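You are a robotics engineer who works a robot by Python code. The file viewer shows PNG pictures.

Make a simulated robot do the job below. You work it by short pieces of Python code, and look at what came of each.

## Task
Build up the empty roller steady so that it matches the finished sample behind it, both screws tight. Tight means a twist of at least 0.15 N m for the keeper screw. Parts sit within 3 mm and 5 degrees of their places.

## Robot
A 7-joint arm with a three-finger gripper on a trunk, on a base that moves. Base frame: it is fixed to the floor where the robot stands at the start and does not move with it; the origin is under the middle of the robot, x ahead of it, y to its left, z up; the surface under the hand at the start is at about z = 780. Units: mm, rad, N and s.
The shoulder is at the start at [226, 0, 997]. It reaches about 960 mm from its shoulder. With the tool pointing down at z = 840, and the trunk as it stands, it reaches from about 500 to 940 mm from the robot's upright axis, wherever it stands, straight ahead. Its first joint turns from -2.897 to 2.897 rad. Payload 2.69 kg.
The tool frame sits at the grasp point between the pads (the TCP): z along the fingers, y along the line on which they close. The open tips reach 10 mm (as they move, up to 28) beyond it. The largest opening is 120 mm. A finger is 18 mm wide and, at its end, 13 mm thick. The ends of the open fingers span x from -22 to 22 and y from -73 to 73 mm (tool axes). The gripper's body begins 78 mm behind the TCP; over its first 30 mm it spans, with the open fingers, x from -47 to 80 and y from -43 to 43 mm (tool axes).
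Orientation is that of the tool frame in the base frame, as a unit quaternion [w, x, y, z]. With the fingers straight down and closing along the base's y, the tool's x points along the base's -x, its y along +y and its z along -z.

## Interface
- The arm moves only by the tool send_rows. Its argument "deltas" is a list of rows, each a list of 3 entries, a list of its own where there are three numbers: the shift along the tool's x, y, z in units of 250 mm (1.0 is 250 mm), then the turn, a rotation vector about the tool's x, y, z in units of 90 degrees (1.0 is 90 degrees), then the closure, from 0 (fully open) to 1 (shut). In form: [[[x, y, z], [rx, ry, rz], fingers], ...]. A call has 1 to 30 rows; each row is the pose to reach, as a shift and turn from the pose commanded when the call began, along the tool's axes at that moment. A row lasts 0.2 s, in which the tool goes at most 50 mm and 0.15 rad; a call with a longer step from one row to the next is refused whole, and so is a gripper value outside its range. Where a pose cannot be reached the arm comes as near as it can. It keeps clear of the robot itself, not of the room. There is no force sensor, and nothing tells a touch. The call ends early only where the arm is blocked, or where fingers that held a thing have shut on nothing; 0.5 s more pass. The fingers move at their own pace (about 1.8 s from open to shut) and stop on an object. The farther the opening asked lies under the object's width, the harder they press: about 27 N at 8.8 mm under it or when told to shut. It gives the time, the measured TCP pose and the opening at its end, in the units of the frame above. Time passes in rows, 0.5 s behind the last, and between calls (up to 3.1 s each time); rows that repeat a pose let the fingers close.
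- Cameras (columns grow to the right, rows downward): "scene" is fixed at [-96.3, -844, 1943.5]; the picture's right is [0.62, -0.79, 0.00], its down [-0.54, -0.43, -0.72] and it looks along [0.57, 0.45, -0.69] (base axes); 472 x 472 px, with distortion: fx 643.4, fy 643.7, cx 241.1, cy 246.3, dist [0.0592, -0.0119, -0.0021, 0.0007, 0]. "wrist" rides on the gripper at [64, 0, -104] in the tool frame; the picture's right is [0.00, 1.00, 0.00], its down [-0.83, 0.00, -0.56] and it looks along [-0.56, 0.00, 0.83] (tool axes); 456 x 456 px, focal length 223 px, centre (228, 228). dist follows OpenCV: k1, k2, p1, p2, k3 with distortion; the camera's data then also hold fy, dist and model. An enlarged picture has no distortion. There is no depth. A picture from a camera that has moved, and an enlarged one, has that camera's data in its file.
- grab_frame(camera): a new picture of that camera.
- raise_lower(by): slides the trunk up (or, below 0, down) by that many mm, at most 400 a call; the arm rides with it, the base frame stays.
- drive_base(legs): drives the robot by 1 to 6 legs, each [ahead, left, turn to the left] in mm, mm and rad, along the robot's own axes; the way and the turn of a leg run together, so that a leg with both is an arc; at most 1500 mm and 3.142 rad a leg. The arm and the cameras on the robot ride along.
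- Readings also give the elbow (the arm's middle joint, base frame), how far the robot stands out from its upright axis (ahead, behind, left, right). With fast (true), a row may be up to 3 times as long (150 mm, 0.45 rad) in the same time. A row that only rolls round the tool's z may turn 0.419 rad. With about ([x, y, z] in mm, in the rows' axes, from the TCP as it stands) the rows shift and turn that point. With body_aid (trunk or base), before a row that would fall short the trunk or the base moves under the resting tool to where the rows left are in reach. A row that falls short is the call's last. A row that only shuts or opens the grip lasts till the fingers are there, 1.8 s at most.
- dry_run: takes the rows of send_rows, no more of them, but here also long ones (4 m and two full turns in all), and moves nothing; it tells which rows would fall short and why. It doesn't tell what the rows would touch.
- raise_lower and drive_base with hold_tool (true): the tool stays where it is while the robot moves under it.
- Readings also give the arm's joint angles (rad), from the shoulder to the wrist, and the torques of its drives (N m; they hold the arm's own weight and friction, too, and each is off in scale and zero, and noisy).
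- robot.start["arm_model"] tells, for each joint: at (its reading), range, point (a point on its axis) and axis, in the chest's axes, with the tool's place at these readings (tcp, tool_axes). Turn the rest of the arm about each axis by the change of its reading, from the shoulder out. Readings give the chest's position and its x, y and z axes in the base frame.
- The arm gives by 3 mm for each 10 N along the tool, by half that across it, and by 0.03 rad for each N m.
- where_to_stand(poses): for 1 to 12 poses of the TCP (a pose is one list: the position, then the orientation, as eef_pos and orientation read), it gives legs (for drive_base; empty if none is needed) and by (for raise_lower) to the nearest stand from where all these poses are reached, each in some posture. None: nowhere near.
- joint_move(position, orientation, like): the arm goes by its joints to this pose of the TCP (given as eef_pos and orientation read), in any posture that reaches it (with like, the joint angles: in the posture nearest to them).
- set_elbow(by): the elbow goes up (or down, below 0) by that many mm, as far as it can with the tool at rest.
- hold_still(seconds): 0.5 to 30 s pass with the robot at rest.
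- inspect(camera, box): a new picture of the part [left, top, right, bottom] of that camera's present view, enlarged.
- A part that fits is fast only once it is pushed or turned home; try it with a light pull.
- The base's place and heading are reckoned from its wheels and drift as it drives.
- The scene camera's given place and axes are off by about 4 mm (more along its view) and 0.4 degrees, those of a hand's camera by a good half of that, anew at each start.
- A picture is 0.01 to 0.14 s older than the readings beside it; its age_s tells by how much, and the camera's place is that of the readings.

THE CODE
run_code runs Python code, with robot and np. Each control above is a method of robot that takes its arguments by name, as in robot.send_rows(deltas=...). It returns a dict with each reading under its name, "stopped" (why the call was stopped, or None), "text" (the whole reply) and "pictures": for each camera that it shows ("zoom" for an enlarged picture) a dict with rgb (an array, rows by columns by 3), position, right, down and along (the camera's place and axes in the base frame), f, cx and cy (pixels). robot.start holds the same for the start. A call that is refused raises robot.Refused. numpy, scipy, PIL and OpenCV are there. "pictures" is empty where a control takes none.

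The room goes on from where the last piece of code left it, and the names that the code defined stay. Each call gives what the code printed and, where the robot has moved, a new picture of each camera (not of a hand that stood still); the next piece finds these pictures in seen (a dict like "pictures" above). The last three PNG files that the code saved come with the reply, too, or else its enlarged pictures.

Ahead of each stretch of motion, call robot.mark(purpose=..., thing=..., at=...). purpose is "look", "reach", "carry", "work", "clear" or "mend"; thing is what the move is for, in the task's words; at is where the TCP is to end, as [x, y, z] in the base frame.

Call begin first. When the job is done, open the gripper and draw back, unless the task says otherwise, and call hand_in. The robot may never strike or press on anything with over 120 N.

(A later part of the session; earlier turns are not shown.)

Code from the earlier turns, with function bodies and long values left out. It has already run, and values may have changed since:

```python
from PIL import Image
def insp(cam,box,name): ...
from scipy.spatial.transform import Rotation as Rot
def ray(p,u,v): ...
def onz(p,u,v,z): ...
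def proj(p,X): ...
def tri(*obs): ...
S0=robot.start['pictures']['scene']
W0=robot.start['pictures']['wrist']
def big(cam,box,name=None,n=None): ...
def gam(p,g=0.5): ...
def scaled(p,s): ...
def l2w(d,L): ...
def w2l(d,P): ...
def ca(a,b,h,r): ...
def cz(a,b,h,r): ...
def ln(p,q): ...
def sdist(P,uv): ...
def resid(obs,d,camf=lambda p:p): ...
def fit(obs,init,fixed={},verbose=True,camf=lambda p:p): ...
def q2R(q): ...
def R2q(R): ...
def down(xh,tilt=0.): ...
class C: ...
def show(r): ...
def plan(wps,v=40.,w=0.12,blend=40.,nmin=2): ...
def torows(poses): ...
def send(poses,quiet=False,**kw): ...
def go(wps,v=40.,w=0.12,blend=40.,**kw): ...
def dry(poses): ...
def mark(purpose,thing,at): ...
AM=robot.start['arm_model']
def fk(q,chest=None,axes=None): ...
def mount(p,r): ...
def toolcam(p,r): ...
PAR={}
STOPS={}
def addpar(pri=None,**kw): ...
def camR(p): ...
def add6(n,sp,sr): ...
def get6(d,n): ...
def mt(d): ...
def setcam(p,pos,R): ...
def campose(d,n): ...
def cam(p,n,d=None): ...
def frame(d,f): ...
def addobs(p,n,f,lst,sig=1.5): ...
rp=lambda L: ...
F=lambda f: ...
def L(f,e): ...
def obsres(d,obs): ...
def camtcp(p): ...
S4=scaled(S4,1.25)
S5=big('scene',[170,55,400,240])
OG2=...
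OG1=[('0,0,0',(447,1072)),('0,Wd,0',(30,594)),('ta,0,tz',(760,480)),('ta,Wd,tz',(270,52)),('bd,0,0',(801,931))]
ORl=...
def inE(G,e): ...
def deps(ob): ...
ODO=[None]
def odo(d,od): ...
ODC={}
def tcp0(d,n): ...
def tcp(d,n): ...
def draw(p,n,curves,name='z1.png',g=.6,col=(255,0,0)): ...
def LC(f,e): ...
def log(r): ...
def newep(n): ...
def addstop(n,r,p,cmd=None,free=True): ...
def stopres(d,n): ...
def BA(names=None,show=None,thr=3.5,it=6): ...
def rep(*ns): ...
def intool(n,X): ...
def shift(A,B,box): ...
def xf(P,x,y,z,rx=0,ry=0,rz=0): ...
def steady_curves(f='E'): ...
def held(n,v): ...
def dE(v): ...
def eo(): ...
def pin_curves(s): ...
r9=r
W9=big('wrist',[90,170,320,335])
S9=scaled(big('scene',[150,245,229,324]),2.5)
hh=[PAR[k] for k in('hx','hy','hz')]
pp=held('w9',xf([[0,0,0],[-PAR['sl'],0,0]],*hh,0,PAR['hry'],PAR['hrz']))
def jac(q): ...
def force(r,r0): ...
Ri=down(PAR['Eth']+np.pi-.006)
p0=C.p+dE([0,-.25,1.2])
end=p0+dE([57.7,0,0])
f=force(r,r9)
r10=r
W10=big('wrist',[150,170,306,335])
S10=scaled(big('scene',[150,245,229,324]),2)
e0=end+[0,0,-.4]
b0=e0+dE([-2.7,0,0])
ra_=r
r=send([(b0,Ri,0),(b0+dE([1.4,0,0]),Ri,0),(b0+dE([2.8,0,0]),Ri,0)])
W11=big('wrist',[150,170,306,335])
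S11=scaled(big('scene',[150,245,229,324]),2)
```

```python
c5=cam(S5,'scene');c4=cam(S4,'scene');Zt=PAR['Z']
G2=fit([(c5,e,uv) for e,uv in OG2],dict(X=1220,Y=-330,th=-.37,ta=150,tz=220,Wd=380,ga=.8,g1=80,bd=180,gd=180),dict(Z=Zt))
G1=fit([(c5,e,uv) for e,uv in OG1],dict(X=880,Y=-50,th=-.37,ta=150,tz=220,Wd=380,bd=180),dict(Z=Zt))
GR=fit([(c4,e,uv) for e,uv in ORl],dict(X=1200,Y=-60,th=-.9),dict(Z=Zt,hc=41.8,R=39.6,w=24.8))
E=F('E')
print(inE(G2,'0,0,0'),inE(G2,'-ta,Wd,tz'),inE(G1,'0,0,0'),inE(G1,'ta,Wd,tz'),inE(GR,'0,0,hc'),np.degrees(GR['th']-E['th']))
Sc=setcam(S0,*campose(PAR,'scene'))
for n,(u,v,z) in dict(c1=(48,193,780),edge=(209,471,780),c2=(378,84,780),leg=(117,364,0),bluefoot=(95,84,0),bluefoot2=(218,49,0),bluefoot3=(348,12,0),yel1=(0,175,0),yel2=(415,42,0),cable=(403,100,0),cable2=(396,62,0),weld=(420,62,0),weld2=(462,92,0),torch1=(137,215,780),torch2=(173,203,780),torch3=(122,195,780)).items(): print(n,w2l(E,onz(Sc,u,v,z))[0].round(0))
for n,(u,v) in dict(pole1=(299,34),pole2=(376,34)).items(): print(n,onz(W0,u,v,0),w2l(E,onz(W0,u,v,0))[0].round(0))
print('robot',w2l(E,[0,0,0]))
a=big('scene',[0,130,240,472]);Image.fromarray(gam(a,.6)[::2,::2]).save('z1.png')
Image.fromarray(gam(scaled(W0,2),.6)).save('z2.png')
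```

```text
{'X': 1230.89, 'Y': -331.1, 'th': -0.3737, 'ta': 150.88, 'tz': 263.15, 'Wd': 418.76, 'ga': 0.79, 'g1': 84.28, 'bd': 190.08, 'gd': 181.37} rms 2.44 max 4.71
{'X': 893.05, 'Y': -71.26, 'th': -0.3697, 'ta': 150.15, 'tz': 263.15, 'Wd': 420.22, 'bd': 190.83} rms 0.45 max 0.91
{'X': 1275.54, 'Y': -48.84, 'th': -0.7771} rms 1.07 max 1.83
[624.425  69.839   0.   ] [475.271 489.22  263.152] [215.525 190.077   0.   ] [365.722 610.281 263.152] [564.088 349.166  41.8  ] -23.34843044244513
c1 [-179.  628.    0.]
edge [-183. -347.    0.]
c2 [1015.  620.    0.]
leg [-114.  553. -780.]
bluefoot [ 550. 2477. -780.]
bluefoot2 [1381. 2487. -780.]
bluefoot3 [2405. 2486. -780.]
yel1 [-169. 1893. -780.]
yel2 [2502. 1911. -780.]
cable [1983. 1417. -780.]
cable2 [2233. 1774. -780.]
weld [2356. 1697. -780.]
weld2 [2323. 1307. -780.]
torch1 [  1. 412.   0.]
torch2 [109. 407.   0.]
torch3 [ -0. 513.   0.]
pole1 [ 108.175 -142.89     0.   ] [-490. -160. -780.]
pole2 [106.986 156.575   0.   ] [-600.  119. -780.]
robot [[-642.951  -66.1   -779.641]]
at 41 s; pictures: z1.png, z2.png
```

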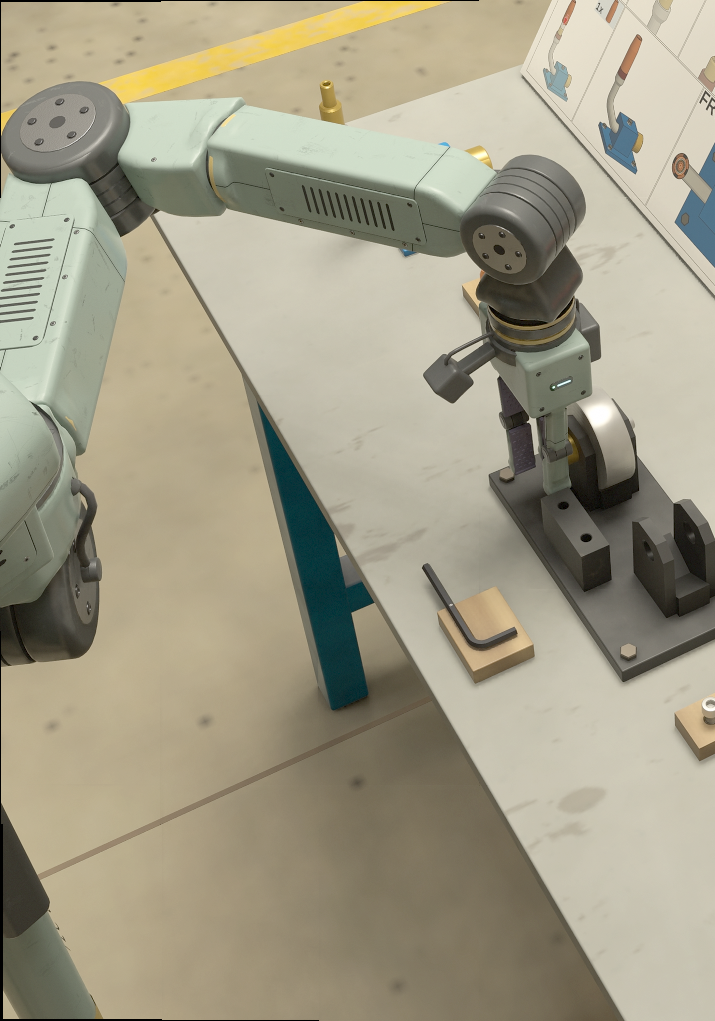

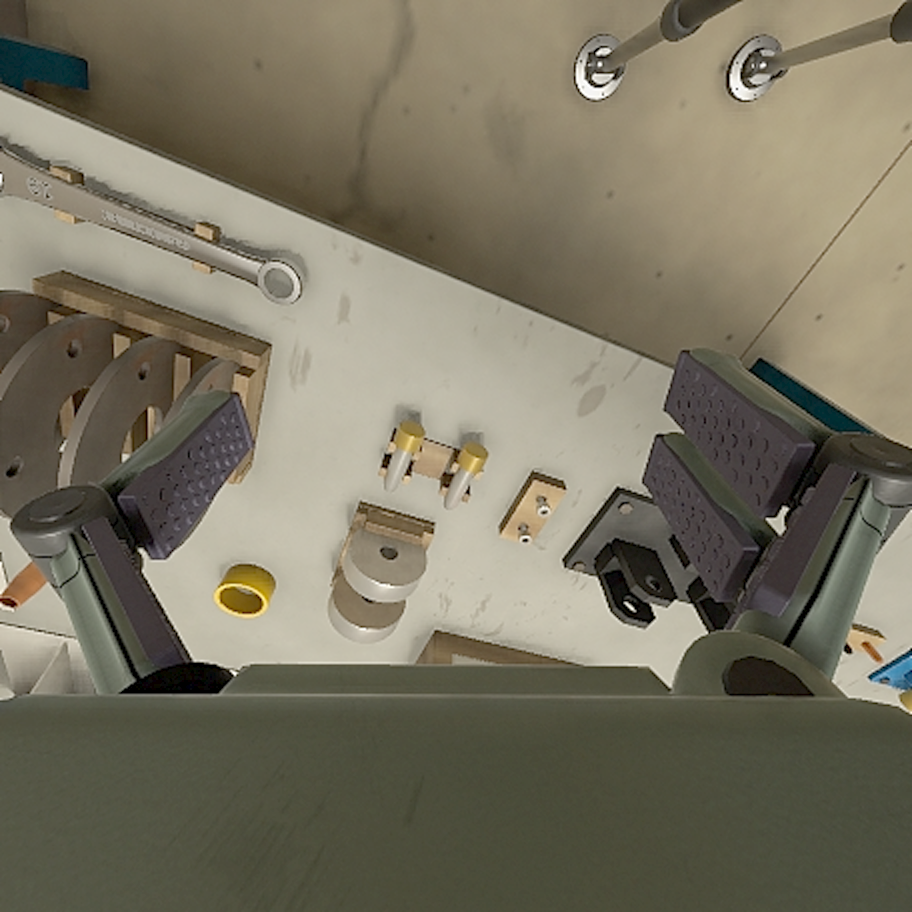

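```python
def quad(p0,u,v,st=6,tri_=False):
    p0,u,v=[np.array(x,float) for x in(p0,u,v)]
    A,B=np.meshgrid(np.linspace(0,1,int(np.linalg.norm(u)/st)+2),np.linspace(0,1,int(np.linalg.norm(v)/st)+2));A=A.ravel();B=B.ravel()
    if tri_: m=A+B<=1.001;A=np.r_[A[m],np.linspace(0,1,50)];B=np.r_[B[m],np.linspace(1,0,50)]
    return p0+A[:,None]*u+B[:,None]*v
def signpts(a0,b0,s):
    P=[quad((a0+s*o,b0,0),(s*150.5,0,263),(0,420,0)) for o in(-1,4)]+[quad((a0,b0,2),(s*190,0,0),(0,420,0),12)]
    for g in(84,336): P.append(quad((a0,b0+g,0),(s*182,0,0),(s*119,0,208),tri_=True))
    return np.vstack(P)
def boxpts(a0,a1,b0,b1,h,st=8):
    return np.vstack([quad((a0,b0,h),(a1-a0,0,0),(0,b1-b0,0),st),quad((a0,b0,0),(a1-a0,0,0),(0,0,h),st),quad((a0,b1,0),(a1-a0,0,0),(0,0,h),st),quad((a0,b0,0),(0,b1-b0,0),(0,0,h),st),quad((a1,b0,0),(0,b1-b0,0),(0,0,h),st)])
so=w2l(E,L('S',[0,0,0]))[0];print(so)
def steadypts(a,b,h,rollers=(1,-1)):
    P=[boxpts(a-57,a+57,b-114,b+114,h+18),boxpts(a-46,a-23,b-34,b+34,h+56)]
    for s in(1,-1): P.append(boxpts(a-5,a+40,b+s*62-25,b+s*62+25,h+86))
    for s in rollers: P+=[ca(a+x,b+s*62,h+65.6,39.6)[::4] for x in(5,17,30)]
    return np.vstack(P)
OB=dict(sign2=signpts(624.8,70,-1),sample=np.vstack([boxpts(so[0]-67,so[0]+67,so[1]-124,so[1]+124,100),steadypts(so[0],so[1],100),boxpts(so[0]-46,so[0]-23,so[1]-80,so[1]+80,182)]),
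  steady=steadypts(0,0,0),torch=np.vstack([boxpts(0,130,405,515,90),boxpts(-70,0,440,480,220)]),tips=boxpts(18,50,230,335,50),table=quad((-180,-400,0),(900,0,0),(0,1025,0),15))
def sdbox(P,c,h):
    d=np.abs(P-c)-h;return np.linalg.norm(np.maximum(d,0),axis=1)+np.minimum(d.max(1),0)
def sdcap(P,a,b,r):
    a=np.array(a,float);D=np.array(b,float)-a;t=np.clip((P-a)@D/(D@D+1e-9),0,1);return np.linalg.norm(P-a-t[:,None]*D,axis=1)-r
def tipz(o): return 28-(65-np.sqrt(65**2-(o/2+12.7-28)**2))
def handd(P,p,R,o):
    Q=R.inv().apply(P-p);t=tipz(o);h=o/2
    return dict(single=np.minimum(sdbox(Q,[0,-h-6.5,t-22],[9,6.5,22]),sdbox(Q,[0,-max(h+12.7,20),t-75],[10,11,33])),
      pair=np.minimum(sdbox(Q,[0,h+6.5,t-22],[22,6.5,22]),sdbox(Q,[0,max(h+12.7,20),t-75],[23,11,33])),
      body=np.minimum(sdbox(Q,[0,0,-108],[30,43,31]),sdbox(Q,[-35,0,-118],[13,20,22])),camera=np.minimum(sdbox(Q,[70,0,-114],[18,17,18]),sdcap(Q,[70,0,-120],[35,0,-148],13)),
      wrist=np.minimum(sdcap(Q,[0,0,-165],[0,0,-235],43),sdcap(Q,[0,0,-235],[0,0,-236],58)))
def clear(p,R,o,ob,arm=None):
    out={}
    for n,P in ob.items():
        for k,d in handd(P,np.array(p,float),R,o).items(): out[k+'/'+n]=d.min()
        if arm is not None:
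            out['fore/'+n]=min(sdcap(P,arm[4],arm[5],47).min(),sdcap(P,arm[3],arm[4],55).min());out['elbow/'+n]=sdcap(P,arm[3],arm[3],75).min();out['upper/'+n]=sdcap(P,arm[1],arm[3],62).min()
    return sorted([(round(float(v)),k) for k,v in out.items()])
def tilted(psi,tilt):
    """pointing along heading psi (deg), tilt from vertical, camera underneath"""
    return down(np.radians(psi)+np.pi,-np.radians(tilt))
print(tilted(48,60).as_matrix())
RC=np.array([564.1,349.2,41.8])
ob=dict(OB,sign1=signpts(215.5,190+130,1))
for psi in(35,42,48,55):
  for tl in(55,62,68):
    R=tilted(psi,tl);c=RC+R.apply([0,8,0]);p=c-R.apply([0,0,8])
    print(psi,tl,'wrist',(p-R.apply([0,0,235])).round(0),clear(p,R,31,ob)[:4])
```

```text
[299.458 -80.393   0.   ]
[[-0.335 -0.743  0.579]
 [-0.372  0.669  0.644]
 [-0.866  0.    -0.5  ]]
35 55 wrist [396. 242. 181.] [(6, 'single/sign2'), (10, 'pair/sign2'), (12, 'body/sign2'), (13, 'pair/table')]
35 62 wrist [384. 233. 156.] [(5, 'single/sign2'), (11, 'camera/sign2'), (11, 'pair/sign2'), (13, 'camera/table')]
35 68 wrist [375. 227. 133.] [(-1, 'camera/sign2'), (1, 'camera/table'), (4, 'single/sign2'), (12, 'pair/sign2')]
42 55 wrist [411. 222. 181.] [(5, 'single/sign2'), (6, 'body/sign2'), (11, 'pair/sign2'), (13, 'pair/table')]
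42 62 wrist [399. 212. 156.] [(3, 'single/sign2'), (11, 'camera/sign2'), (11, 'pair/sign2'), (13, 'camera/table')]
42 68 wrist [391. 204. 133.] [(-2, 'camera/sign2'), (1, 'camera/table'), (3, 'single/sign2'), (12, 'pair/sign2')]
48 55 wrist [425. 207. 181.] [(1, 'body/sign2'), (5, 'single/sign2'), (10, 'pair/sign2'), (12, 'pair/table')]
48 62 wrist [415. 195. 156.] [(4, 'single/sign2'), (9, 'body/sign2'), (11, 'camera/sign2'), (12, 'pair/sign2')]
48 68 wrist [407. 187. 133.] [(-2, 'camera/sign2'), (1, 'camera/table'), (4, 'single/sign2'), (12, 'pair/sign2')]
55 55 wrist [443. 191. 181.] [(-4, 'body/sign2'), (3, 'single/sign2'), (6, 'wrist/sign2'), (11, 'pair/sign2')]
55 62 wrist [434. 178. 156.] [(0, 'wrist/sign2'), (2, 'body/sign2'), (4, 'single/sign2'), (11, 'camera/sign2')]
55 68 wrist [428. 169. 133.] [(-3, 'wrist/sign2'), (-2, 'camera/sign2'), (0, 'camera/table'), (4, 'single/sign2')]
at 41 s; pictures: none, as the robot has not moved
```

```python
LO,HI=np.array(AM['range']).T
def fkj(q):
    T=np.eye(4);ax=[];pt=[]
    for i in range(7):
        a=np.array(AM['axis'][i]);a=a/np.linalg.norm(a);p=np.array(AM['point'][i])
        ax.append(T[:3,:3]@a);pt.append((T@np.r_[p,1])[:3])
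        R=Rot.from_rotvec(a*(q[i]-AM['at'][i])).as_matrix();M=np.eye(4);M[:3,:3]=R;M[:3,3]=p-R@p;T=T@M
    P=(T@np.r_[AM['tcp'],1])[:3];ax=np.array(ax);pt=np.array(pt)
    return P,Rot.from_matrix(T[:3,:3]@np.array(AM['tool_axes']).T),pt,np.vstack([np.cross(ax,P-pt).T/300,ax.T])
def ik(q,p,R,it=12):
    q=np.array(q,float)
    for _ in range(it):
        P,Q,pt,J=fkj(q);e=np.r_[(p-P)/300,(R*Q.inv()).as_rotvec()]
        if np.abs(e).max()<3e-4: break
        q=np.clip(q+J.T@np.linalg.solve(J@J.T+1e-3*np.eye(6),e),LO,HI)
    return q,pt,np.linalg.norm(e[:3])*300
def simpath(q,wps,base,ob,n=8,hz=216.3):
    B=Rot.from_euler('z',base[2]);ch=np.array([base[0],base[1],hz])+B.apply([124.3,0,0])
    for (p0,R0,o0),(p1,R1,o1) in zip(wps[:-1],wps[1:]):
        worst={}
        for s in np.linspace(0,1,n+1)[1:]:
            p=np.array(p0)*(1-s)+np.array(p1)*s;R=R0*Rot.from_rotvec(s*(R0.inv()*R1).as_rotvec())
            q,pt,err=ik(q,B.inv().apply(p-ch),B.inv()*R)
            for d,k in clear(p,R,o0+(o1-o0)*s,ob,B.apply(pt)+ch)[:6]: worst[k]=min(worst.get(k,999),d)
        print(np.round(p1),'q',q.round(2),'err',round(err,1),'elb',(B.apply(pt[3])+ch).round(0),sorted([(v,k) for k,v in worst.items()])[:5])
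    return q
al=np.radians(35);up=np.array([150.15,0,263.15]);up/=np.linalg.norm(up)
zs=np.cos(al)*np.array([0,1,0])-np.sin(al)*up;xs=-(np.sin(al)*np.array([0,1,0])+np.cos(al)*up)
Rs=Rot.from_matrix(np.array([xs,np.cross(zs,xs),zs]).T)
gs=np.array([215.5+1.7,190+14,0])+up*170/up[2];print(gs)
base=(-503,120,0);Rv=down(np.pi)
q=np.array(C.last['joint angles'])
ob0=dict(OB,sign1=signpts(215.5,190,1));ob1=dict(OB,sign1=signpts(215.5,310,1))
q=simpath(q,[([117,17,75],Rv,28),([117,17,235],Rv,28),(gs-zs*70+[-30,0,25],Rs,40),(gs-zs*55,Rs,40),(gs,Rs,40)],base,ob0)
q=simpath(q,[(gs,Rs,3),(gs+[0,120,0],Rs,3)],base,OB)
Rg=tilted(45,60);gr=RC+Rg.apply([0,8,-8])
q=simpath(q,[(gs+[0,120,0],Rs,40),(gs+[0,120,0]-zs*60,Rs,40),(gr+Rg.apply([0,8,-130]),Rg,52),(gr+Rg.apply([0,-10,-70]),Rg,52),(gr+Rg.apply([0,-10,-28]),Rg,52),(gr+Rg.apply([0,0,-28]),Rg,31),(gr,Rg,31)],base,ob1)
q=simpath(q,[(gr,Rg,25),([430,230,60],tilted(42,50),25),([250,150,60],tilted(40,15),25),([150,70,60],tilted(40,0),25),([135,-40,40],tilted(40,0),25)],base,ob1)
```

```text
[314.2 204.  170. ]
[117  17 235] q [-0.78  1.93  1.13  1.88  1.08  1.84  1.89] err 0.0 elb [-21. 331. 357.] [(37, 'elbow/torch'), (50, 'upper/torch'), (55, 'pair/steady'), (57, 'fore/torch'), (67, 'pair/table')]
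[304. 147. 230.] q [0.03 2.14 2.57 0.86 1.26 2.01 1.55] err 24.3 elb [ 39.  91. 386.] [(14, 'camera/sample'), (16, 'single/sign1'), (54, 'body/sample'), (57, 'pair/sign1'), (65, 'single/sample')]
[330. 159. 197.] q [0.04 2.02 2.57 0.71 1.34 2.01 1.61] err 18.7 elb [ 58.  87. 345.] [(0, 'camera/sample'), (9, 'single/sign1'), (18, 'pair/sign1'), (52, 'body/sign2'), (52, 'wrist/sample')]
[314. 204. 170.] q [-0.09  2.09  2.56  0.95  1.3   1.98  1.49] err 0.1 elb [ 49. 130. 368.] [(0, 'camera/sample'), (18, 'pair/sign1'), (18, 'single/sign1'), (32, 'body/sign1'), (42, 'wrist/sample')]
[314. 324. 170.] q [-0.29  2.12  2.57  1.01  1.38  1.84  1.59] err 0.1 elb [ 37. 193. 378.] [(34, 'wrist/sign2'), (39, 'camera/sample'), (45, 'fore/sign2'), (46, 'wrist/sample'), (57, 'fore/sample')]
[331. 275. 200.] q [-0.17  2.08  2.57  0.85  1.39  1.94  1.66] err 0.1 elb [ 48. 157. 367.] [(18, 'pair/sign1'), (18, 'single/sign1'), (32, 'wrist/sign2'), (38, 'body/sign1'), (43, 'fore/sign2')]
[468. 276. 111.] q [-0.43  2.15  2.45  1.37  1.93  0.99  1.23] err 0.0 elb [ 17. 232. 392.] [(-2, 'pair/sign1'), (38, 'wrist/sign2'), (39, 'single/sign2'), (43, 'single/sign1'), (46, 'body/sign2')]
[518. 300.  81.] q [-0.38  1.98  2.48  1.08  1.92  0.93  1.36] err 0.0 elb [ 46. 225. 335.] [(12, 'single/sign2'), (23, 'body/sign2'), (41, 'pair/sign2'), (42, 'wrist/sign2'), (45, 'camera/sign2')]
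[543. 326.  60.] q [-0.35  1.87  2.48  0.88  1.9   0.87  1.46] err 0.0 elb [ 59. 222. 295.] [(2, 'single/sign2'), (11, 'body/sign2'), (25, 'pair/sign2'), (27, 'pair/table'), (30, 'camera/sign2')]
[536. 333.  60.] q [-0.38  1.89  2.49  0.93  1.92  0.86  1.43] err 0.0 elb [ 55. 229. 302.] [(2, 'single/sign2'), (12, 'body/sign2'), (25, 'pair/sign2'), (27, 'pair/table'), (30, 'camera/sign2')]
[554. 350.  46.] q [-0.35  1.8   2.48  0.75  1.89  0.82  1.54] err 0.0 elb [ 64. 223. 269.] [(4, 'single/sign2'), (9, 'body/sign2'), (11, 'pair/sign2'), (14, 'pair/table'), (16, 'camera/sign2')]
[430 230  60] q [-0.46  2.16  2.39  1.5   1.84  0.96  1.24] err 0.0 elb [ 13. 239. 395.] [(12, 'pair/sign2'), (15, 'pair/table'), (18, 'single/sign2'), (20, 'camera/sign2'), (21, 'body/sign2')]
[250 150  60] q [-0.87  2.16  1.86  1.86  1.32  1.17  1.54] err 0.0 elb [-57. 331. 409.] [(25, 'pair/table'), (31, 'single/table'), (32, 'single/sign2'), (39, 'pair/sign2'), (42, 'camera/sample')]
[150  70  60] q [-0.91  2.15  1.72  2.03  1.09  1.2   1.46] err 0.0 elb [-64. 338. 409.] [(28, 'pair/table'), (31, 'single/table'), (36, 'single/sample'), (41, 'body/sample'), (61, 'pair/steady')]
[135 -40  40] q [-0.61  2.14  1.79  2.    1.11  1.16  1.21] err 0.0 elb [ -6. 268. 403.] [(12, 'pair/table'), (12, 'single/table'), (43, 'camera/steady'), (45, 'pair/steady'), (48, 'body/sample')]
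at 41 s; pictures: none, as the robot has not moved
```

```python
def signgrip(al,h):
    al=np.radians(al);zs=np.cos(al)*np.array([0,1,0])-np.sin(al)*up;xs=-(np.sin(al)*np.array([0,1,0])+np.cos(al)*up)
    return np.array([215.5+1.7,190+12,0])+up*h/up[2],Rot.from_matrix(np.array([xs,np.cross(zs,xs),zs]).T),zs
for al,h,bb in[(12,230,70),(12,230,120),(18,225,40)]:
    print('==',al,h,bb);base=(-503,bb,0);gs,Rs,zs=signgrip(al,h)
    q=np.array(C.last['joint angles'])
    q=simpath(q,[([117,bb-103,75],Rv,28),([117,bb-103,235],Rv,28),(gs-zs*60+[-90,0,25],Rs,40),(gs-zs*55,Rs,40),(gs,Rs,40)],base,ob0)
    q=simpath(q,[(gs,Rs,3),(gs+[0,120,0],Rs,3)],base,OB)
    q=simpath(q,[(gs+[0,120,0],Rs,40),(gs+[0,120,0]-zs*60,Rs,40),([425,255,170],tilted(62,70),52),(gr+Rg.apply([0,-10,-70]),Rg,52),(gr+Rg.apply([0,-10,-28]),Rg,52),(gr,Rg,31)],base,ob1)
```

```text
== 12 230 70
[117 -33 235] q [-0.78  1.93  1.13  1.88  1.08  1.84  1.89] err 0.0 elb [-21. 281. 357.] [(58, 'pair/steady'), (67, 'pair/table'), (67, 'single/table'), (68, 'single/steady'), (79, 'elbow/torch')]
[265. 143. 266.] q [-0.18  2.16  2.41  1.43  1.57  2.01  1.39] err 105.7 elb [ 34. 104. 396.] [(-2, 'fore/sample'), (24, 'camera/sample'), (42, 'body/sample'), (50, 'wrist/sample'), (58, 'single/sign1')]
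[354. 148. 240.] q [-0.01  2.06  2.57  0.91  1.72  2.01  1.66] err 5.5 elb [ 53.  55. 360.] [(-6, 'camera/sample'), (-1, 'fore/sample'), (14, 'single/sign1'), (21, 'pair/sign1'), (31, 'wrist/sample')]
[348. 202. 230.] q [-0.12  2.1   2.57  1.03  1.72  1.96  1.61] err 0.1 elb [ 46.  91. 373.] [(-3, 'camera/sample'), (18, 'pair/sign1'), (18, 'single/sign1'), (22, 'wrist/sample'), (32, 'fore/sample')]
[348. 322. 230.] q [-0.32  2.13  2.57  1.08  1.79  1.8   1.64] err 0.1 elb [ 33. 152. 381.] [(22, 'wrist/sample'), (32, 'fore/sample'), (40, 'wrist/sign2'), (49, 'camera/sample'), (51, 'fore/sign2')]
[355. 263. 241.] q [-0.22  2.11  2.55  1.03  1.78  1.89  1.66] err 0.1 elb [ 41. 122. 377.] [(18, 'pair/sign1'), (18, 'single/sign1'), (38, 'wrist/sign2'), (44, 'wrist/sample'), (49, 'fore/sign2')]
[425 255 170] q [-0.44  2.16  2.37  1.38  1.99  1.37  1.11] err 1.4 elb [ 14. 182. 397.] [(12, 'pair/sign1'), (18, 'wrist/sample'), (28, 'fore/sample'), (38, 'single/sign1'), (44, 'single/sign2')]
[518. 300.  81.] q [-0.49  1.93  2.35  1.05  2.02  0.91  1.43] err 0.0 elb [ 37. 212. 320.] [(12, 'single/sign2'), (21, 'wrist/sample'), (23, 'body/sign2'), (32, 'fore/sample'), (41, 'pair/sign2')]
[543. 326.  60.] q [-0.45  1.81  2.36  0.82  1.99  0.84  1.56] err 0.0 elb [ 52. 202. 278.] [(2, 'single/sign2'), (11, 'body/sign2'), (25, 'pair/sign2'), (27, 'pair/table'), (30, 'camera/sign2')]
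[554. 350.  46.] q [-0.43  1.73  2.35  0.67  1.96  0.79  1.65] err 0.0 elb [ 58. 197. 250.] [(1, 'single/sign2'), (9, 'body/sign2'), (11, 'pair/sign2'), (14, 'pair/table'), (16, 'camera/sign2')]
== 12 230 120
[117  17 235] q [-0.78  1.93  1.13  1.88  1.08  1.84  1.89] err 0.0 elb [-21. 331. 357.] [(37, 'elbow/torch'), (50, 'upper/torch'), (55, 'pair/steady'), (57, 'fore/torch'), (67, 'pair/table')]
[265. 143. 266.] q [-0.01  2.16  2.55  1.36  1.45  2.01  1.39] err 108.4 elb [ 36. 103. 393.] [(-9, 'fore/sample'), (24, 'camera/sample'), (42, 'body/sample'), (50, 'wrist/sample'), (58, 'single/sign1')]
[354. 148. 240.] q [0.09 2.01 2.57 0.8  1.71 2.01 1.69] err 20.2 elb [ 56.  69. 344.] [(-6, 'camera/sample'), (-3, 'fore/sample'), (14, 'single/sign1'), (21, 'pair/sign1'), (31, 'wrist/sample')]
[348. 202. 230.] q [-0.03  2.07  2.57  0.97  1.7   2.01  1.62] err 4.3 elb [ 52. 111. 364.] [(-3, 'camera/sample'), (18, 'pair/sign1'), (18, 'single/sign1'), (22, 'wrist/sample'), (32, 'fore/sample')]
[348. 322. 230.] q [-0.24  2.12  2.57  1.08  1.76  1.87  1.62] err 0.1 elb [ 38. 178. 380.] [(22, 'wrist/sample'), (32, 'fore/sample'), (40, 'wrist/sign2'), (49, 'camera/sample'), (51, 'fore/sign2')]
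[355. 263. 241.] q [-0.14  2.1   2.56  0.99  1.75  1.95  1.65] err 0.1 elb [ 47. 145. 373.] [(18, 'pair/sign1'), (18, 'single/sign1'), (38, 'wrist/sign2'), (44, 'wrist/sample'), (49, 'fore/sign2')]
[425 255 170] q [-0.35  2.16  2.39  1.36  1.95  1.43  1.09] err 2.5 elb [ 24. 203. 396.] [(12, 'pair/sign1'), (18, 'wrist/sample'), (28, 'fore/sample'), (38, 'single/sign1'), (44, 'single/sign2')]
[518. 300.  81.] q [-0.42  1.95  2.37  1.08  2.    0.97  1.38] err 0.0 elb [ 45. 238. 326.] [(12, 'single/sign2'), (21, 'wrist/sample'), (23, 'body/sign2'), (32, 'fore/sample'), (41, 'pair/sign2')]
[543. 326.  60.] q [-0.39  1.84  2.38  0.88  1.98  0.91  1.48] err 0.0 elb [ 58. 231. 287.] [(2, 'single/sign2'), (11, 'body/sign2'), (25, 'pair/sign2'), (27, 'pair/table'), (30, 'camera/sign2')]
[554. 350.  46.] q [-0.38  1.77  2.38  0.75  1.97  0.85  1.55] err 0.1 elb [ 63. 230. 263.] [(1, 'single/sign2'), (9, 'body/sign2'), (11, 'pair/sign2'), (14, 'pair/table'), (16, 'camera/sign2')]
== 18 225 40
[117 -63 235] q [-0.78  1.93  1.13  1.88  1.08  1.84  1.89] err 0.0 elb [-21. 251. 357.] [(55, 'pair/steady'), (67, 'pair/table'), (67, 'single/table'), (68, 'single/steady'), (86, 'camera/steady')]
[265. 145. 266.] q [-0.29  2.16  2.31  1.39  1.57  2.01  1.43] err 94.5 elb [ 27. 106. 398.] [(24, 'fore/sample'), (35, 'camera/sample'), (55, 'body/sample'), (58, 'single/sign1'), (63, 'wrist/sample')]
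[354. 150. 240.] q [-0.06  2.07  2.57  0.86  1.65  2.    1.69] err 0.1 elb [ 52.  41. 362.] [(-1, 'camera/sample'), (12, 'single/sign1'), (19, 'pair/sign1'), (26, 'fore/sample'), (47, 'body/sample')]
[346. 202. 225.] q [-0.17  2.11  2.56  0.99  1.65  1.92  1.64] err 0.0 elb [ 44.  76. 375.] [(3, 'camera/sample'), (18, 'pair/sign1'), (18, 'single/sign1'), (40, 'wrist/sample'), (49, 'fore/sample')]
[346. 322. 225.] q [-0.35  2.11  2.57  0.99  1.72  1.76  1.7 ] err 0.1 elb [ 32. 134. 375.] [(34, 'wrist/sign2'), (40, 'wrist/sample'), (45, 'camera/sample'), (45, 'fore/sign2'), (50, 'fore/sample')]
[355. 265. 241.] q [-0.25  2.1   2.55  0.93  1.71  1.85  1.73] err 0.1 elb [ 41. 103. 373.] [(18, 'pair/sign1'), (18, 'single/sign1'), (32, 'wrist/sign2'), (43, 'fore/sign2'), (47, 'body/sign2')]
[425 255 170] q [-0.49  2.16  2.37  1.38  2.01  1.33  1.13] err 1.6 elb [  8. 166. 397.] [(11, 'pair/sign1'), (18, 'wrist/sample'), (28, 'fore/sample'), (37, 'single/sign1'), (43, 'wrist/sign2')]
[518. 300.  81.] q [-0.53  1.92  2.35  1.02  2.02  0.87  1.47] err 0.0 elb [ 33. 194. 315.] [(12, 'single/sign2'), (21, 'wrist/sample'), (23, 'body/sign2'), (32, 'fore/sample'), (41, 'pair/sign2')]
[543. 326.  60.] q [-0.48  1.79  2.35  0.77  1.97  0.8   1.61] err 0.0 elb [ 50. 181. 271.] [(2, 'single/sign2'), (11, 'body/sign2'), (25, 'pair/sign2'), (27, 'pair/table'), (30, 'camera/sign2')]
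[554. 350.  46.] q [-0.45  1.7   2.33  0.58  1.93  0.74  1.74] err 0.0 elb [ 57. 173. 238.] [(1, 'single/sign2'), (9, 'body/sign2'), (11, 'pair/sign2'), (14, 'pair/table'), (16, 'camera/sign2')]
at 41 s; pictures: none, as the robot has not moved
```

```python
Rq=tilted(0,60.3)
ep=np.array([217.2,190,0])+up*145/up[2];print(ep)
pq=ep-Rq.apply([0,0,12])-[0,13,0]
for sh_,bb in[(70,80),(90,80),(90,130)]:
    print('==',sh_,bb);base=(-503,bb,0);ob1=dict(OB,sign1=signpts(215.5,190+sh_,1))
    q=np.array(C.last['joint angles'])
    q=simpath(q,[([117,bb-103,75],Rv,28),([117,bb-103,180],Rv,28),(pq+[-70,-30,25],tilted(0,45),0),(pq+[0,-20,0],Rq,0),(pq,Rq,0)],base,ob0)
    q=simpath(q,[(pq,Rq,0),(pq+[0,sh_,0],Rq,0)],base,OB)
    q=simpath(q,[(pq+[0,sh_-15,0],Rq,0),([345,215,140],tilted(12,60),30),([440,228,130],tilted(35,60),52),(gr+Rg.apply([0,-10,-70]),Rg,52),(gr+Rg.apply([0,-10,-28]),Rg,52),(gr,Rg,31)],base,ob1)
    print([c for c in clear(gr,Rg,31,ob1,fkj(q)[2]+[base[0]+124.3,base[1],216.3]) if 'sign1' in c[1]][:3])
    q=simpath(q,[(gr,Rg,25),([430,215,70],tilted(42,50),25),([250,150,70],tilted(40,15),25),([150,70,60],tilted(40,0),25),([135,-40,40],tilted(40,0),25)],base,ob1)
```

```text
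2.38  1.16  2.11] err 0.0 elb [-153.  418.  190.] [(11, 'elbow/torch'), (11, 'fore/torch'), (20, 'pair/sign1'), (24, 'upper/torch'), (33, 'single/sign1')]
[290. 177. 151.] q [-1.35  1.47  1.37  2.23  2.36  1.12  2.16] err 0.0 elb [-168.  423.  189.] [(0, 'pair/sign1'), (12, 'elbow/torch'), (12, 'fore/torch'), (13, 'single/sign1'), (25, 'upper/torch')]
[290. 247. 151.] q [-1.48  1.47  1.37  2.15  2.24  0.98  2.34] err 0.0 elb [-213.  435.  187.] [(2, 'fore/torch'), (30, 'elbow/torch'), (43, 'upper/torch'), (113, 'elbow/table'), (119, 'pair/table')]
[345 215 140] q [-1.22  1.48  1.4   2.04  2.49  1.22  2.04] err 0.0 elb [-123.  405.  189.] [(-12, 'elbow/torch'), (1, 'fore/torch'), (1, 'upper/torch'), (6, 'pair/sign1'), (32, 'single/sign1')]
[440 228 130] q [-0.85  1.51  1.43  1.59  2.64  1.45  1.8 ] err 0.0 elb [-14. 326. 200.] [(-19, 'elbow/torch'), (-6, 'upper/torch'), (1, 'fore/torch'), (11, 'pair/sign1'), (20, 'body/sign1')]
[518. 300.  81.] q [-0.64  1.48  1.47  1.06  2.7   1.27  1.81] err 0.0 elb [ 30. 267. 187.] [(12, 'single/sign2'), (23, 'body/sign2'), (28, 'fore/sign1'), (41, 'body/sign1'), (41, 'pair/sign2')]
[543. 326.  60.] q [-0.56  1.46  1.47  0.84  2.7   1.13  1.85] err 0.0 elb [ 43. 242. 182.] [(2, 'single/sign2'), (6, 'fore/sign1'), (11, 'body/sign2'), (25, 'pair/sign2'), (27, 'pair/table')]
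[554. 350.  46.] q [-0.52  1.45  1.47  0.69  2.69  1.03  1.89] err 0.1 elb [ 49. 229. 178.] [(-10, 'fore/sign1'), (1, 'single/sign2'), (9, 'body/sign2'), (11, 'pair/sign2'), (14, 'pair/table')]
[(-10, 'fore/sign1'), (41, 'wrist/sign1'), (42, 'camera/sign1')]
[430 215  70] q [-0.77  1.45  1.42  1.5   2.57  1.57  1.75] err 0.0 elb [  4. 303. 177.] [(-3, 'fore/sign1'), (14, 'pair/sign2'), (16, 'pair/table'), (18, 'single/sign2'), (20, 'body/sign2')]
[250 150  70] q [-0.9   1.34  1.17  1.85  1.99  2.    1.7 ] err 0.0 elb [-35. 338. 147.] [(20, 'elbow/torch'), (33, 'upper/torch'), (35, 'pair/table'), (36, 'elbow/tips'), (37, 'wrist/sample')]
[150  70  60] q [-0.92  1.34  1.2   2.04  1.62  2.01  1.37] err 0.1 elb [-38. 340. 145.] [(18, 'elbow/torch'), (31, 'upper/torch'), (32, 'pair/table'), (32, 'single/table'), (35, 'elbow/tips')]
[135 -40  40] q [-0.68  1.33  1.25  2.05  1.65  1.96  1.13] err 0.0 elb [ 17. 275. 142.] [(12, 'pair/table'), (12, 'single/table'), (17, 'elbow/tips'), (20, 'elbow/torch'), (30, 'upper/tips')]
== 90 80
[117 -23 180] q [-0.8   1.86  1.21  1.98  1.16  1.77  1.87] err 0.0 elb [-17. 302. 331.] [(57, 'pair/steady'), (60, 'pair/table'), (60, 'single/table'), (66, 'single/steady'), (69, 'elbow/torch')]
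[220. 147. 176.] q [-1.34  1.62  1.2   2.29  1.94  1.37  2.15] err 0.0 elb [-163.  421.  248.] [(17, 'elbow/torch'), (30, 'upper/torch'), (32, 'fore/torch'), (60, 'pair/sign1'), (65, 'single/sample')]
[290. 157. 151.] q [-1.31  1.48  1.37  2.25  2.38  1.16  2.11] err 0.0 elb [-153.  418.  190.] [(11, 'elbow/torch'), (11, 'fore/torch'), (20, 'pair/sign1'), (24, 'upper/torch'), (33, 'single/sign1')]
[290. 177. 151.] q [-1.35  1.47  1.37  2.23  2.36  1.12  2.16] err 0.0 elb [-168.  423.  189.] [(0, 'pair/sign1'), (12, 'elbow/torch'), (12, 'fore/torch'), (13, 'single/sign1'), (25, 'upper/torch')]
[290. 267. 151.] q [-1.52  1.47  1.37  2.12  2.2   0.94  2.39] err 0.0 elb [-224.  436.  187.] [(1, 'fore/torch'), (32, 'elbow/torch'), (45, 'upper/torch'), (113, 'elbow/table'), (119, 'pair/table')]
[345 215 140] q [-1.22  1.48  1.4   2.04  2.48  1.22  2.04] err 0.0 elb [-123.  405.  189.] [(-12, 'elbow/torch'), (0, 'fore/torch'), (1, 'upper/torch'), (13, 'pair/sign1'), (34, 'single/sign1')]
[440 228 130] q [-0.85  1.51  1.43  1.59  2.64  1.45  1.8 ] err 0.0 elb [-14. 326. 200.] [(-19, 'elbow/torch'), (-6, 'upper/torch'), (1, 'fore/torch'), (30, 'pair/sign1'), (35, 'single/sign2')]
[518. 300.  81.] q [-0.64  1.48  1.47  1.06  2.7   1.27  1.8 ] err 0.0 elb [ 30. 267. 187.] [(12, 'single/sign2'), (23, 'body/sign2'), (41, 'pair/sign2'), (42, 'wrist/sign2'), (44, 'elbow/torch')]
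[543. 326.  60.] q [-0.56  1.46  1.47  0.84  2.7   1.13  1.85] err 0.0 elb [ 43. 242. 182.] [(2, 'single/sign2'), (11, 'body/sign2'), (25, 'fore/sign1'), (25, 'pair/sign2'), (27, 'pair/table')]
[554. 350.  46.] q [-0.52  1.45  1.47  0.69  2.69  1.03  1.89] err 0.1 elb [ 49. 229. 178.] [(1, 'single/sign2'), (9, 'body/sign2'), (10, 'fore/sign1'), (11, 'pair/sign2'), (14, 'pair/table')]
[(10, 'fore/sign1'), (47, 'camera/sign1'), (54, 'wrist/sign1')]
[430 215  70] q [-0.77  1.45  1.42  1.5   2.57  1.57  1.75] err 0.0 elb [  4. 303. 177.] [(14, 'pair/sign2'), (16, 'pair/table'), (17, 'fore/sign1'), (18, 'single/sign2'), (20, 'body/sign2')]
[250 150  70] q [-0.91  1.34  1.17  1.85  1.99  2.    1.7 ] err 0.0 elb [-35. 338. 147.] [(20, 'elbow/torch'), (33, 'upper/torch'), (35, 'pair/table'), (36, 'elbow/tips'), (37, 'wrist/sample')]
[150  70  60] q [-0.92  1.34  1.2   2.04  1.62  2.01  1.37] err 0.1 elb [-38. 340. 145.] [(18, 'elbow/torch'), (31, 'upper/torch'), (32, 'pair/table'), (32, 'single/table'), (35, 'elbow/tips')]
[135 -40  40] q [-0.68  1.33  1.25  2.05  1.65  1.96  1.13] err 0.0 elb [ 17. 275. 142.] [(12, 'pair/table'), (12, 'single/table'), (17, 'elbow/tips'), (20, 'elbow/torch'), (30, 'upper/tips')]
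== 90 130
[117  27 180] q [-0.8   1.86  1.21  1.98  1.16  1.77  1.87] err 0.0 elb [-17. 352. 331.] [(27, 'elbow/torch'), (40, 'upper/torch'), (47, 'fore/torch'), (55, 'pair/steady'), (60, 'pair/table')]
[220. 147. 176.] q [-1.23  1.7   1.23  2.31  1.95  1.39  2.  ] err 0.0 elb [-127.  453.  274.] [(4, 'elbow/torch'), (17, 'upper/torch'), (18, 'fore/torch'), (60, 'pair/sign1'), (70, 'single/sign1')]
[290. 157. 151.] q [-1.2   1.57  1.42  2.27  2.42  1.21  1.94] err 0.0 elb [-117.  454.  223.] [(-30, 'fore/torch'), (-28, 'elbow/torch'), (-15, 'upper/torch'), (20, 'pair/sign1'), (33, 'single/sign1')]
[290. 177. 151.] q [-1.25  1.57  1.42  2.26  2.41  1.16  1.98] err 0.0 elb [-134.  461.  221.] [(-30, 'fore/torch'), (-26, 'elbow/torch'), (-13, 'upper/torch'), (0, 'pair/sign1'), (13, 'single/sign1')]
[290. 267. 151.] q [-1.45  1.56  1.42  2.19  2.29  0.97  2.19] err 0.0 elb [-200.  483.  217.] [(-28, 'fore/torch'), (-2, 'elbow/torch'), (11, 'upper/torch'), (119, 'pair/table'), (121, 'camera/tips')]
[345 215 140] q [-1.13  1.57  1.45  2.07  2.5   1.27  1.88] err 0.0 elb [-94. 441. 219.] [(-51, 'elbow/torch'), (-41, 'fore/torch'), (-38, 'upper/torch'), (13, 'pair/sign1'), (34, 'single/sign1')]
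[440 228 130] q [-0.76  1.58  1.5   1.6   2.59  1.5   1.69] err 0.0 elb [  6. 353. 223.] [(-62, 'elbow/torch'), (-49, 'upper/torch'), (-43, 'fore/torch'), (30, 'pair/sign1'), (35, 'single/sign2')]
[518. 300.  81.] q [-0.58  1.53  1.55  1.08  2.65  1.32  1.71] err 0.0 elb [ 41. 298. 201.] [(12, 'single/sign2'), (16, 'elbow/torch'), (23, 'body/sign2'), (29, 'upper/torch'), (36, 'fore/torch')]
[543. 326.  60.] q [-0.52  1.5   1.56  0.88  2.65  1.19  1.76] err 0.0 elb [ 51. 277. 192.] [(2, 'single/sign2'), (11, 'body/sign2'), (15, 'fore/sign1'), (25, 'pair/sign2'), (27, 'pair/table')]
[554. 350.  46.] q [-0.49  1.48  1.56  0.77  2.65  1.1   1.79] err 0.1 elb [ 54. 269. 186.] [(-2, 'fore/sign1'), (1, 'single/sign2'), (9, 'body/sign2'), (11, 'pair/sign2'), (14, 'pair/table')]
[(-2, 'fore/sign1'), (47, 'camera/sign1'), (54, 'wrist/sign1')]
[430 215  70] q [-0.68  1.51  1.49  1.5   2.51  1.6   1.65] err 0.0 elb [ 22. 330. 197.] [(6, 'fore/sign1'), (14, 'pair/sign2'), (16, 'pair/table'), (18, 'single/sign2'), (20, 'body/sign2')]
[250 150  70] q [-0.82  1.39  1.22  1.85  1.93  1.97  1.57] err 0.0 elb [-12. 369. 165.] [(-4, 'elbow/torch'), (9, 'upper/torch'), (16, 'fore/torch'), (35, 'pair/table'), (37, 'wrist/sample')]
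[150  70  60] q [-0.79  1.34  1.2   2.03  1.63  2.01  1.27] err 0.1 elb [ -8. 359. 145.] [(-3, 'elbow/torch'), (10, 'upper/torch'), (17, 'fore/torch'), (26, 'elbow/tips'), (32, 'pair/table')]
[135 -40  40] q [-0.54  1.34  1.25  1.99  1.66  1.95  1.05] err 0.0 elb [ 41. 284. 144.] [(2, 'elbow/torch'), (12, 'pair/table'), (12, 'single/table'), (15, 'upper/torch'), (19, 'elbow/tips')]
at 41 s; pictures: none, as the robot has not moved
```

```python
def onb(c,u,v,b):
    o,d=ray(c,u,v);o1=w2l(E,o)[0];d1=w2l(E,o+d)[0]-o1;return o1+d1*(b-o1[1])/d1[1]
print(onb(Sc,110,157,461),onb(Sc,117,190,461),onb(Sc,147,184,461),onb(Sc,162,184,461))
def simw(q,wps,ch=np.array([124.7,1,996])):
    for (p0,R0),(p1,R1) in zip(wps[:-1],wps[1:]):
        for s in np.linspace(0,1,11)[1:]:
            q,pt,e=ik(q,np.array(p0)*(1-s)+np.array(p1)*s-ch,R0*Rot.from_rotvec(s*(R0.inv()*R1).as_rotvec()))
    return q.round(2),(pt[3]+ch).round(0)
for a_,b_ in[('w0','w1'),('w3','w4'),('w4','w5'),('w7','w8'),('w8','w9')]:
    print(simw(STOPS[a_]['r']['joint angles'],[STOPS[a_]['cmd'],STOPS[b_]['cmd']]),STOPS[b_]['r']['joint angles'],STOPS[b_]['r']['elbow'])
def swivel(q,dz):
    q=np.array(q,float);P,R,pt,J=fkj(q);z=pt[3][2]+dz
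    for _ in range(200):
        _,_,pt,J=fkj(q);n=np.linalg.svd(J)[2][-1];g=(fkj(q+.01*n)[2][3][2]-pt[3][2])/.01
        if abs(z-pt[3][2])<3 or abs(g)<5: break
        q2,_,e=ik(q+n*np.clip((z-pt[3][2])/g,-.05,.05),P,R)
        if np.any(q2>HI-.02) or np.any(q2<LO+.02): break
        q=q2
    return q
OB['torch']=np.vstack([boxpts(0,130,405,515,75),boxpts(-60,0,445,477,200)])
Rq=tilted(0,35);pq=ep-Rq.apply([0,0,10])-[0,13,0]
for sh_,bb in[(105,60)]:
    print('==',sh_,bb);base=(-503,bb,0);ob1=dict(OB,sign1=signpts(215.5,190+sh_,1))
    q=np.array(C.last['joint angles'])
    q=simpath(q,[([117,bb-103,75],Rv,28),([117,bb-103,190],Rv,28)],base,ob0);q=swivel(q,50)
    q=simpath(q,[([117,bb-103,190],Rv,28),(pq+[-70,-40,25],tilted(0,25),0),(pq+[0,-20,0],Rq,0),(pq,Rq,0)],base,ob0)
    q=simpath(q,[(pq,Rq,0),(pq+[0,sh_,0],Rq,0)],base,OB)
    q=simpath(q,[(pq+[0,sh_-15,0],Rq,0),([345,225,145],tilted(12,42),30),([440,235,130],tilted(35,58),52),(gr+Rg.apply([0,-10,-70]),Rg,52),(gr+Rg.apply([0,-10,-28]),Rg,52),(gr,Rg,31)],base,ob1)
    print([c for c in clear(gr,Rg,31,ob1,fkj(q)[2]+[base[0]+124.3,base[1],216.3]) if 'sign1' in c[1]][:3])
    q=simpath(q,[(gr,Rg,25),([430,215,70],tilted(42,50),25),([250,150,70],tilted(40,15),25),([150,70,60],tilted(40,0),25),([135,-40,40],tilted(40,0),25)],base,ob1)
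```

```text
[-30.487 461.    176.621] [-27.616 461.     66.016] [ 59.713 461.     51.584] [103.993 461.     33.754]
(array([0.3 , 1.89, 1.58, 1.21, 1.27, 1.68, 0.42]), array([ 541., -135., 1107.])) [0.3, 1.888, 1.58, 1.211, 1.267, 1.677, 0.417] [539.3, -136.2, 1106.0]
(array([0.4 , 1.68, 1.58, 0.95, 1.47, 1.63, 2.16]), array([ 540., -171., 1037.])) [0.4, 1.679, 1.573, 0.956, 1.48, 1.632, 2.157] [542.7, -169.2, 1033.7]
(array([-0.7 ,  1.76,  1.29,  1.88,  1.3 ,  1.78,  2.28]), array([ 516.,  201., 1073.])) [-0.716, 1.813, 1.326, 1.887, 1.262, 1.721, 2.29] [511.4, 201.0, 1090.6]
(array([0.06, 1.75, 1.56, 1.92, 1.4 , 1.52, 1.54]), array([ 576.,  -54., 1061.])) [0.052, 1.813, 1.6, 1.927, 1.353, 1.459, 1.545] [575.3, -54.8, 1083.3]
(array([-0.94,  1.78,  1.38,  2.28,  1.29,  1.58,  2.14]), array([ 460.,  264., 1076.])) [-0.923, 1.698, 1.346, 2.286, 1.325, 1.656, 2.121] [467.4, 261.7, 1048.0]
== 105 60
[117 -43 190] q [-0.8   1.87  1.2   1.96  1.14  1.78  1.87] err 0.0 elb [-18. 280. 336.] [(56, 'pair/steady'), (61, 'pair/table'), (61, 'single/table'), (67, 'single/steady'), (80, 'camera/steady')]
[224. 137. 178.] q [-1.26  1.86  1.27  2.01  1.5   1.4   2.32] err 0.0 elb [-141.  374.  330.] [(61, 'pair/sign1'), (61, 'single/sample'), (66, 'pair/sample'), (72, 'elbow/torch'), (75, 'single/sign1')]
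[294. 157. 153.] q [-1.22  1.79  1.38  1.93  1.73  1.23  2.34] err 0.0 elb [-125.  376.  300.] [(12, 'pair/sign1'), (33, 'single/sign1'), (41, 'elbow/torch'), (54, 'upper/torch'), (61, 'fore/torch')]
[294. 177. 153.] q [-1.25  1.78  1.37  1.92  1.72  1.22  2.39] err 0.0 elb [-135.  382.  297.] [(0, 'pair/sign1'), (13, 'single/sign1'), (41, 'elbow/torch'), (54, 'upper/torch'), (59, 'fore/torch')]
[294. 282. 153.] q [-1.37  1.72  1.36  1.78  1.65  1.19  2.67] err 0.0 elb [-175.  401.  277.] [(60, 'fore/torch'), (63, 'elbow/torch'), (76, 'upper/torch'), (119, 'pair/table'), (127, 'single/table')]
[345 225 145] q [-1.2   1.76  1.45  1.82  1.93  1.17  2.2 ] err 0.0 elb [-119.  377.  287.] [(7, 'pair/sign1'), (35, 'single/sign1'), (44, 'body/sign1'), (50, 'elbow/torch'), (63, 'upper/torch')]
[440 235 130] q [-0.89  1.73  1.63  1.57  2.42  1.29  1.68] err 0.0 elb [-28. 315. 270.] [(34, 'pair/sign1'), (40, 'body/sign1'), (40, 'single/sign2'), (48, 'elbow/torch'), (61, 'upper/torch')]
[518. 300.  81.] q [-0.66  1.62  1.71  1.04  2.5   1.17  1.7 ] err 0.0 elb [ 27. 254. 229.] [(12, 'single/sign2'), (23, 'body/sign2'), (41, 'pair/sign2'), (42, 'wrist/sign2'), (45, 'camera/sign2')]
[543. 326.  60.] q [-0.58  1.57  1.72  0.81  2.49  1.04  1.78] err 0.0 elb [ 42. 227. 211.] [(2, 'single/sign2'), (11, 'body/sign2'), (25, 'pair/sign2'), (27, 'pair/table'), (30, 'camera/sign2')]
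[554. 350.  46.] q [-0.53  1.54  1.71  0.64  2.47  0.94  1.84] err 0.0 elb [ 50. 211. 200.] [(1, 'single/sign2'), (9, 'body/sign2'), (11, 'pair/sign2'), (14, 'pair/table'), (16, 'camera/sign2')]
[(31, 'fore/sign1'), (53, 'camera/sign1'), (64, 'wrist/sign1')]
[430 215  70] q [-0.81  1.65  1.64  1.5   2.36  1.41  1.62] err 0.0 elb [ -4. 294. 243.] [(14, 'pair/sign2'), (16, 'pair/table'), (18, 'single/sign2'), (20, 'body/sign2'), (21, 'camera/sign2')]
[250 150  70] q [-1.02  1.61  1.39  1.84  1.75  1.71  1.65] err 0.0 elb [-62. 349. 238.] [(28, 'elbow/torch'), (35, 'pair/table'), (37, 'wrist/sample'), (40, 'camera/sample'), (41, 'single/table')]
[150  70  60] q [-1.03  1.54  1.34  2.04  1.49  1.79  1.42] err 0.0 elb [-63. 350. 213.] [(21, 'elbow/torch'), (32, 'pair/table'), (32, 'single/table'), (34, 'upper/torch'), (36, 'single/sample')]
[135 -40  40] q [-0.78  1.54  1.39  2.06  1.51  1.74  1.16] err 0.0 elb [  1. 290. 212.] [(12, 'pair/table'), (12, 'single/table'), (26, 'elbow/torch'), (39, 'upper/torch'), (43, 'camera/steady')]
at 41 s; pictures: none, as the robot has not moved
```

```python
mark('clear','first pin',C.p+[0,0,125])
pc=C.p+dE([-1,0,0])
send([(pc,C.R,27.5),(pc,C.R,27.5),(pc,C.R,27.5)],quiet=True);print(C.last['opening'])
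assert C.last['opening']>26
r=go([(pc+dE([-3,0,30]),None,27.5),(pc+dE([-3,0,125]),None,27.5)],v=30,blend=20);log(r)
S12=scaled(big('scene',[160,245,239,324]),2);Image.fromarray(gam(S12,.55)).save('z1.png')
def basepose(r=None):
    return np.array((r or C.last)['robot x, y, heading'],float)
def T2C(p,R=None):
    """true frame -> reckoned frame"""
    t,Q,c=odo(PAR,ODO[0]);p=Q.inv().apply(np.array(p,float)-c-t)+c
    return p if R is None else (p,Q.inv()*R)
def C2T(p,R=None):
    t,Q,c=odo(PAR,ODO[0]);p=Q.apply(np.array(p,float)-c)+c+t
    return p if R is None else (p,Q*R)
def legto(frm,to):
    th=(to[2]-frm[2]+np.pi)%(2*np.pi)-np.pi;d=Rot.from_euler('z',-frm[2]).apply([to[0]-frm[0],to[1]-frm[1],0])[:2]
    if abs(th)>1e-4: d=np.linalg.solve(np.array([[np.sin(th),np.cos(th)-1],[1-np.cos(th),np.sin(th)]])/th,d)
    return [float(d[0]),float(d[1]),float(th)]
def standE(a,b,h):
    p,R=T2C(L('E',[a,b,0]),Rot.from_euler('z',PAR['Eth']+h));return np.array([p[0],p[1],R.as_euler('zyx')[0]])
NOD=[0]
def drive(stands,sp=8,sr=.015):
    b0=basepose();legs=[];f=b0
    for s in stands: t=standE(*s);legs.append(legto(f,t));f=t
    print(np.round(legs,3));r=robot.drive_base(legs=legs);b1=basepose(r);C.last=r
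    Q=Rot.from_euler('z',b1[2]-b0[2]);C.p=Q.apply(C.p-[b0[0],b0[1],0])+[b1[0],b1[1],0];C.R=Q*C.R
    NOD[0]+=1;n=f'o{NOD[0]}';c=np.array([b1[0],b1[1],0]);ct,Qt=C2T(c,Rot.identity());od=(n+'X',n+'Y',n+'th');ODC[od]=c
    addpar(sp,**{od[0]:ct[0]-c[0],od[1]:ct[1]-c[1]});addpar(sr,**{od[2]:Qt.as_euler('zyx')[0]});ODO[0]=od;newep('e'+n)
    print(r['text']);show(r);print('aimed',t);return r
mark('mend','first roller',L('E',[114,-43,200]))
r=drive([(-505,60,0)]);log(r)
```

```text
27.1
t 43.5 stopped None pos [616.7, -103.4, 982.0] cmd [ 616.4 -101.3  979.7] rot err(tool) [ 0.     0.    -0.002] open 27.1
  q [-0.785, 1.859, 1.155, 1.958, 1.134, 1.826, 2.225] tq [1.06, 13.82, -6.46, -2.07, 0.05, 0.07, -0.1] elbow [490.1, 220.1, 1109.9] trunk [-574.0, 40.0] base [0.4, 1.4, 0.001]
  eef-cmd [ 0.35 -2.07  2.27] cam-cmd [-0.31 -2.28  2.21] camrot mrad [ 1.7  2.4 -3.9]
[[159.599  97.631  -0.371]]
time: 45.3
eef_pos: [711.5, -252.2, 979.5]
orientation: [-0.001, 0.361, 0.932, 0.0]
opening: 27.1
joint angles: [-0.785, 1.857, 1.157, 1.958, 1.136, 1.826, 2.225]
joint torques: [0.56, 13.48, -6.37, -2.08, -0.01, -0.01, -0.03]
elbow: [708.7, 92.4, 1109.8]
trunk travel left (down, up): [-573.0, 40.0]
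robot x, y, heading: [172.3, 62.9, -0.367]
stands out: [667.0, 306.0, 306.0, 306.0]
chest position: [290.5, 19.1, 996.3]
chest axes: [[0.9334, -0.359, -0.0004], [0.359, 0.9334, 0.0], [0.0004, -0.0001, 1.0]]
t 45.3 stopped None pos [711.5, -252.2, 979.5] cmd [ 710.1 -254.5  979.7] rot err(tool) [ 0.001  0.002 -0.004] open 27.1
  q [-0.785, 1.857, 1.157, 1.958, 1.136, 1.826, 2.225] tq [0.56, 13.48, -6.37, -2.08, -0.01, -0.01, -0.03] elbow [708.7, 92.4, 1109.8] trunk [-573.0, 40.0] base [172.3, 62.9, -0.367]
aimed [174.19   67.747  -0.37 ]
  eef-cmd [ 1.44  2.34 -0.23] cam-cmd [0.99 1.87 0.06] camrot mrad [ 0.8  1.7 -6.2]
at 45 s; pictures: scene, wrist, z1.png
```

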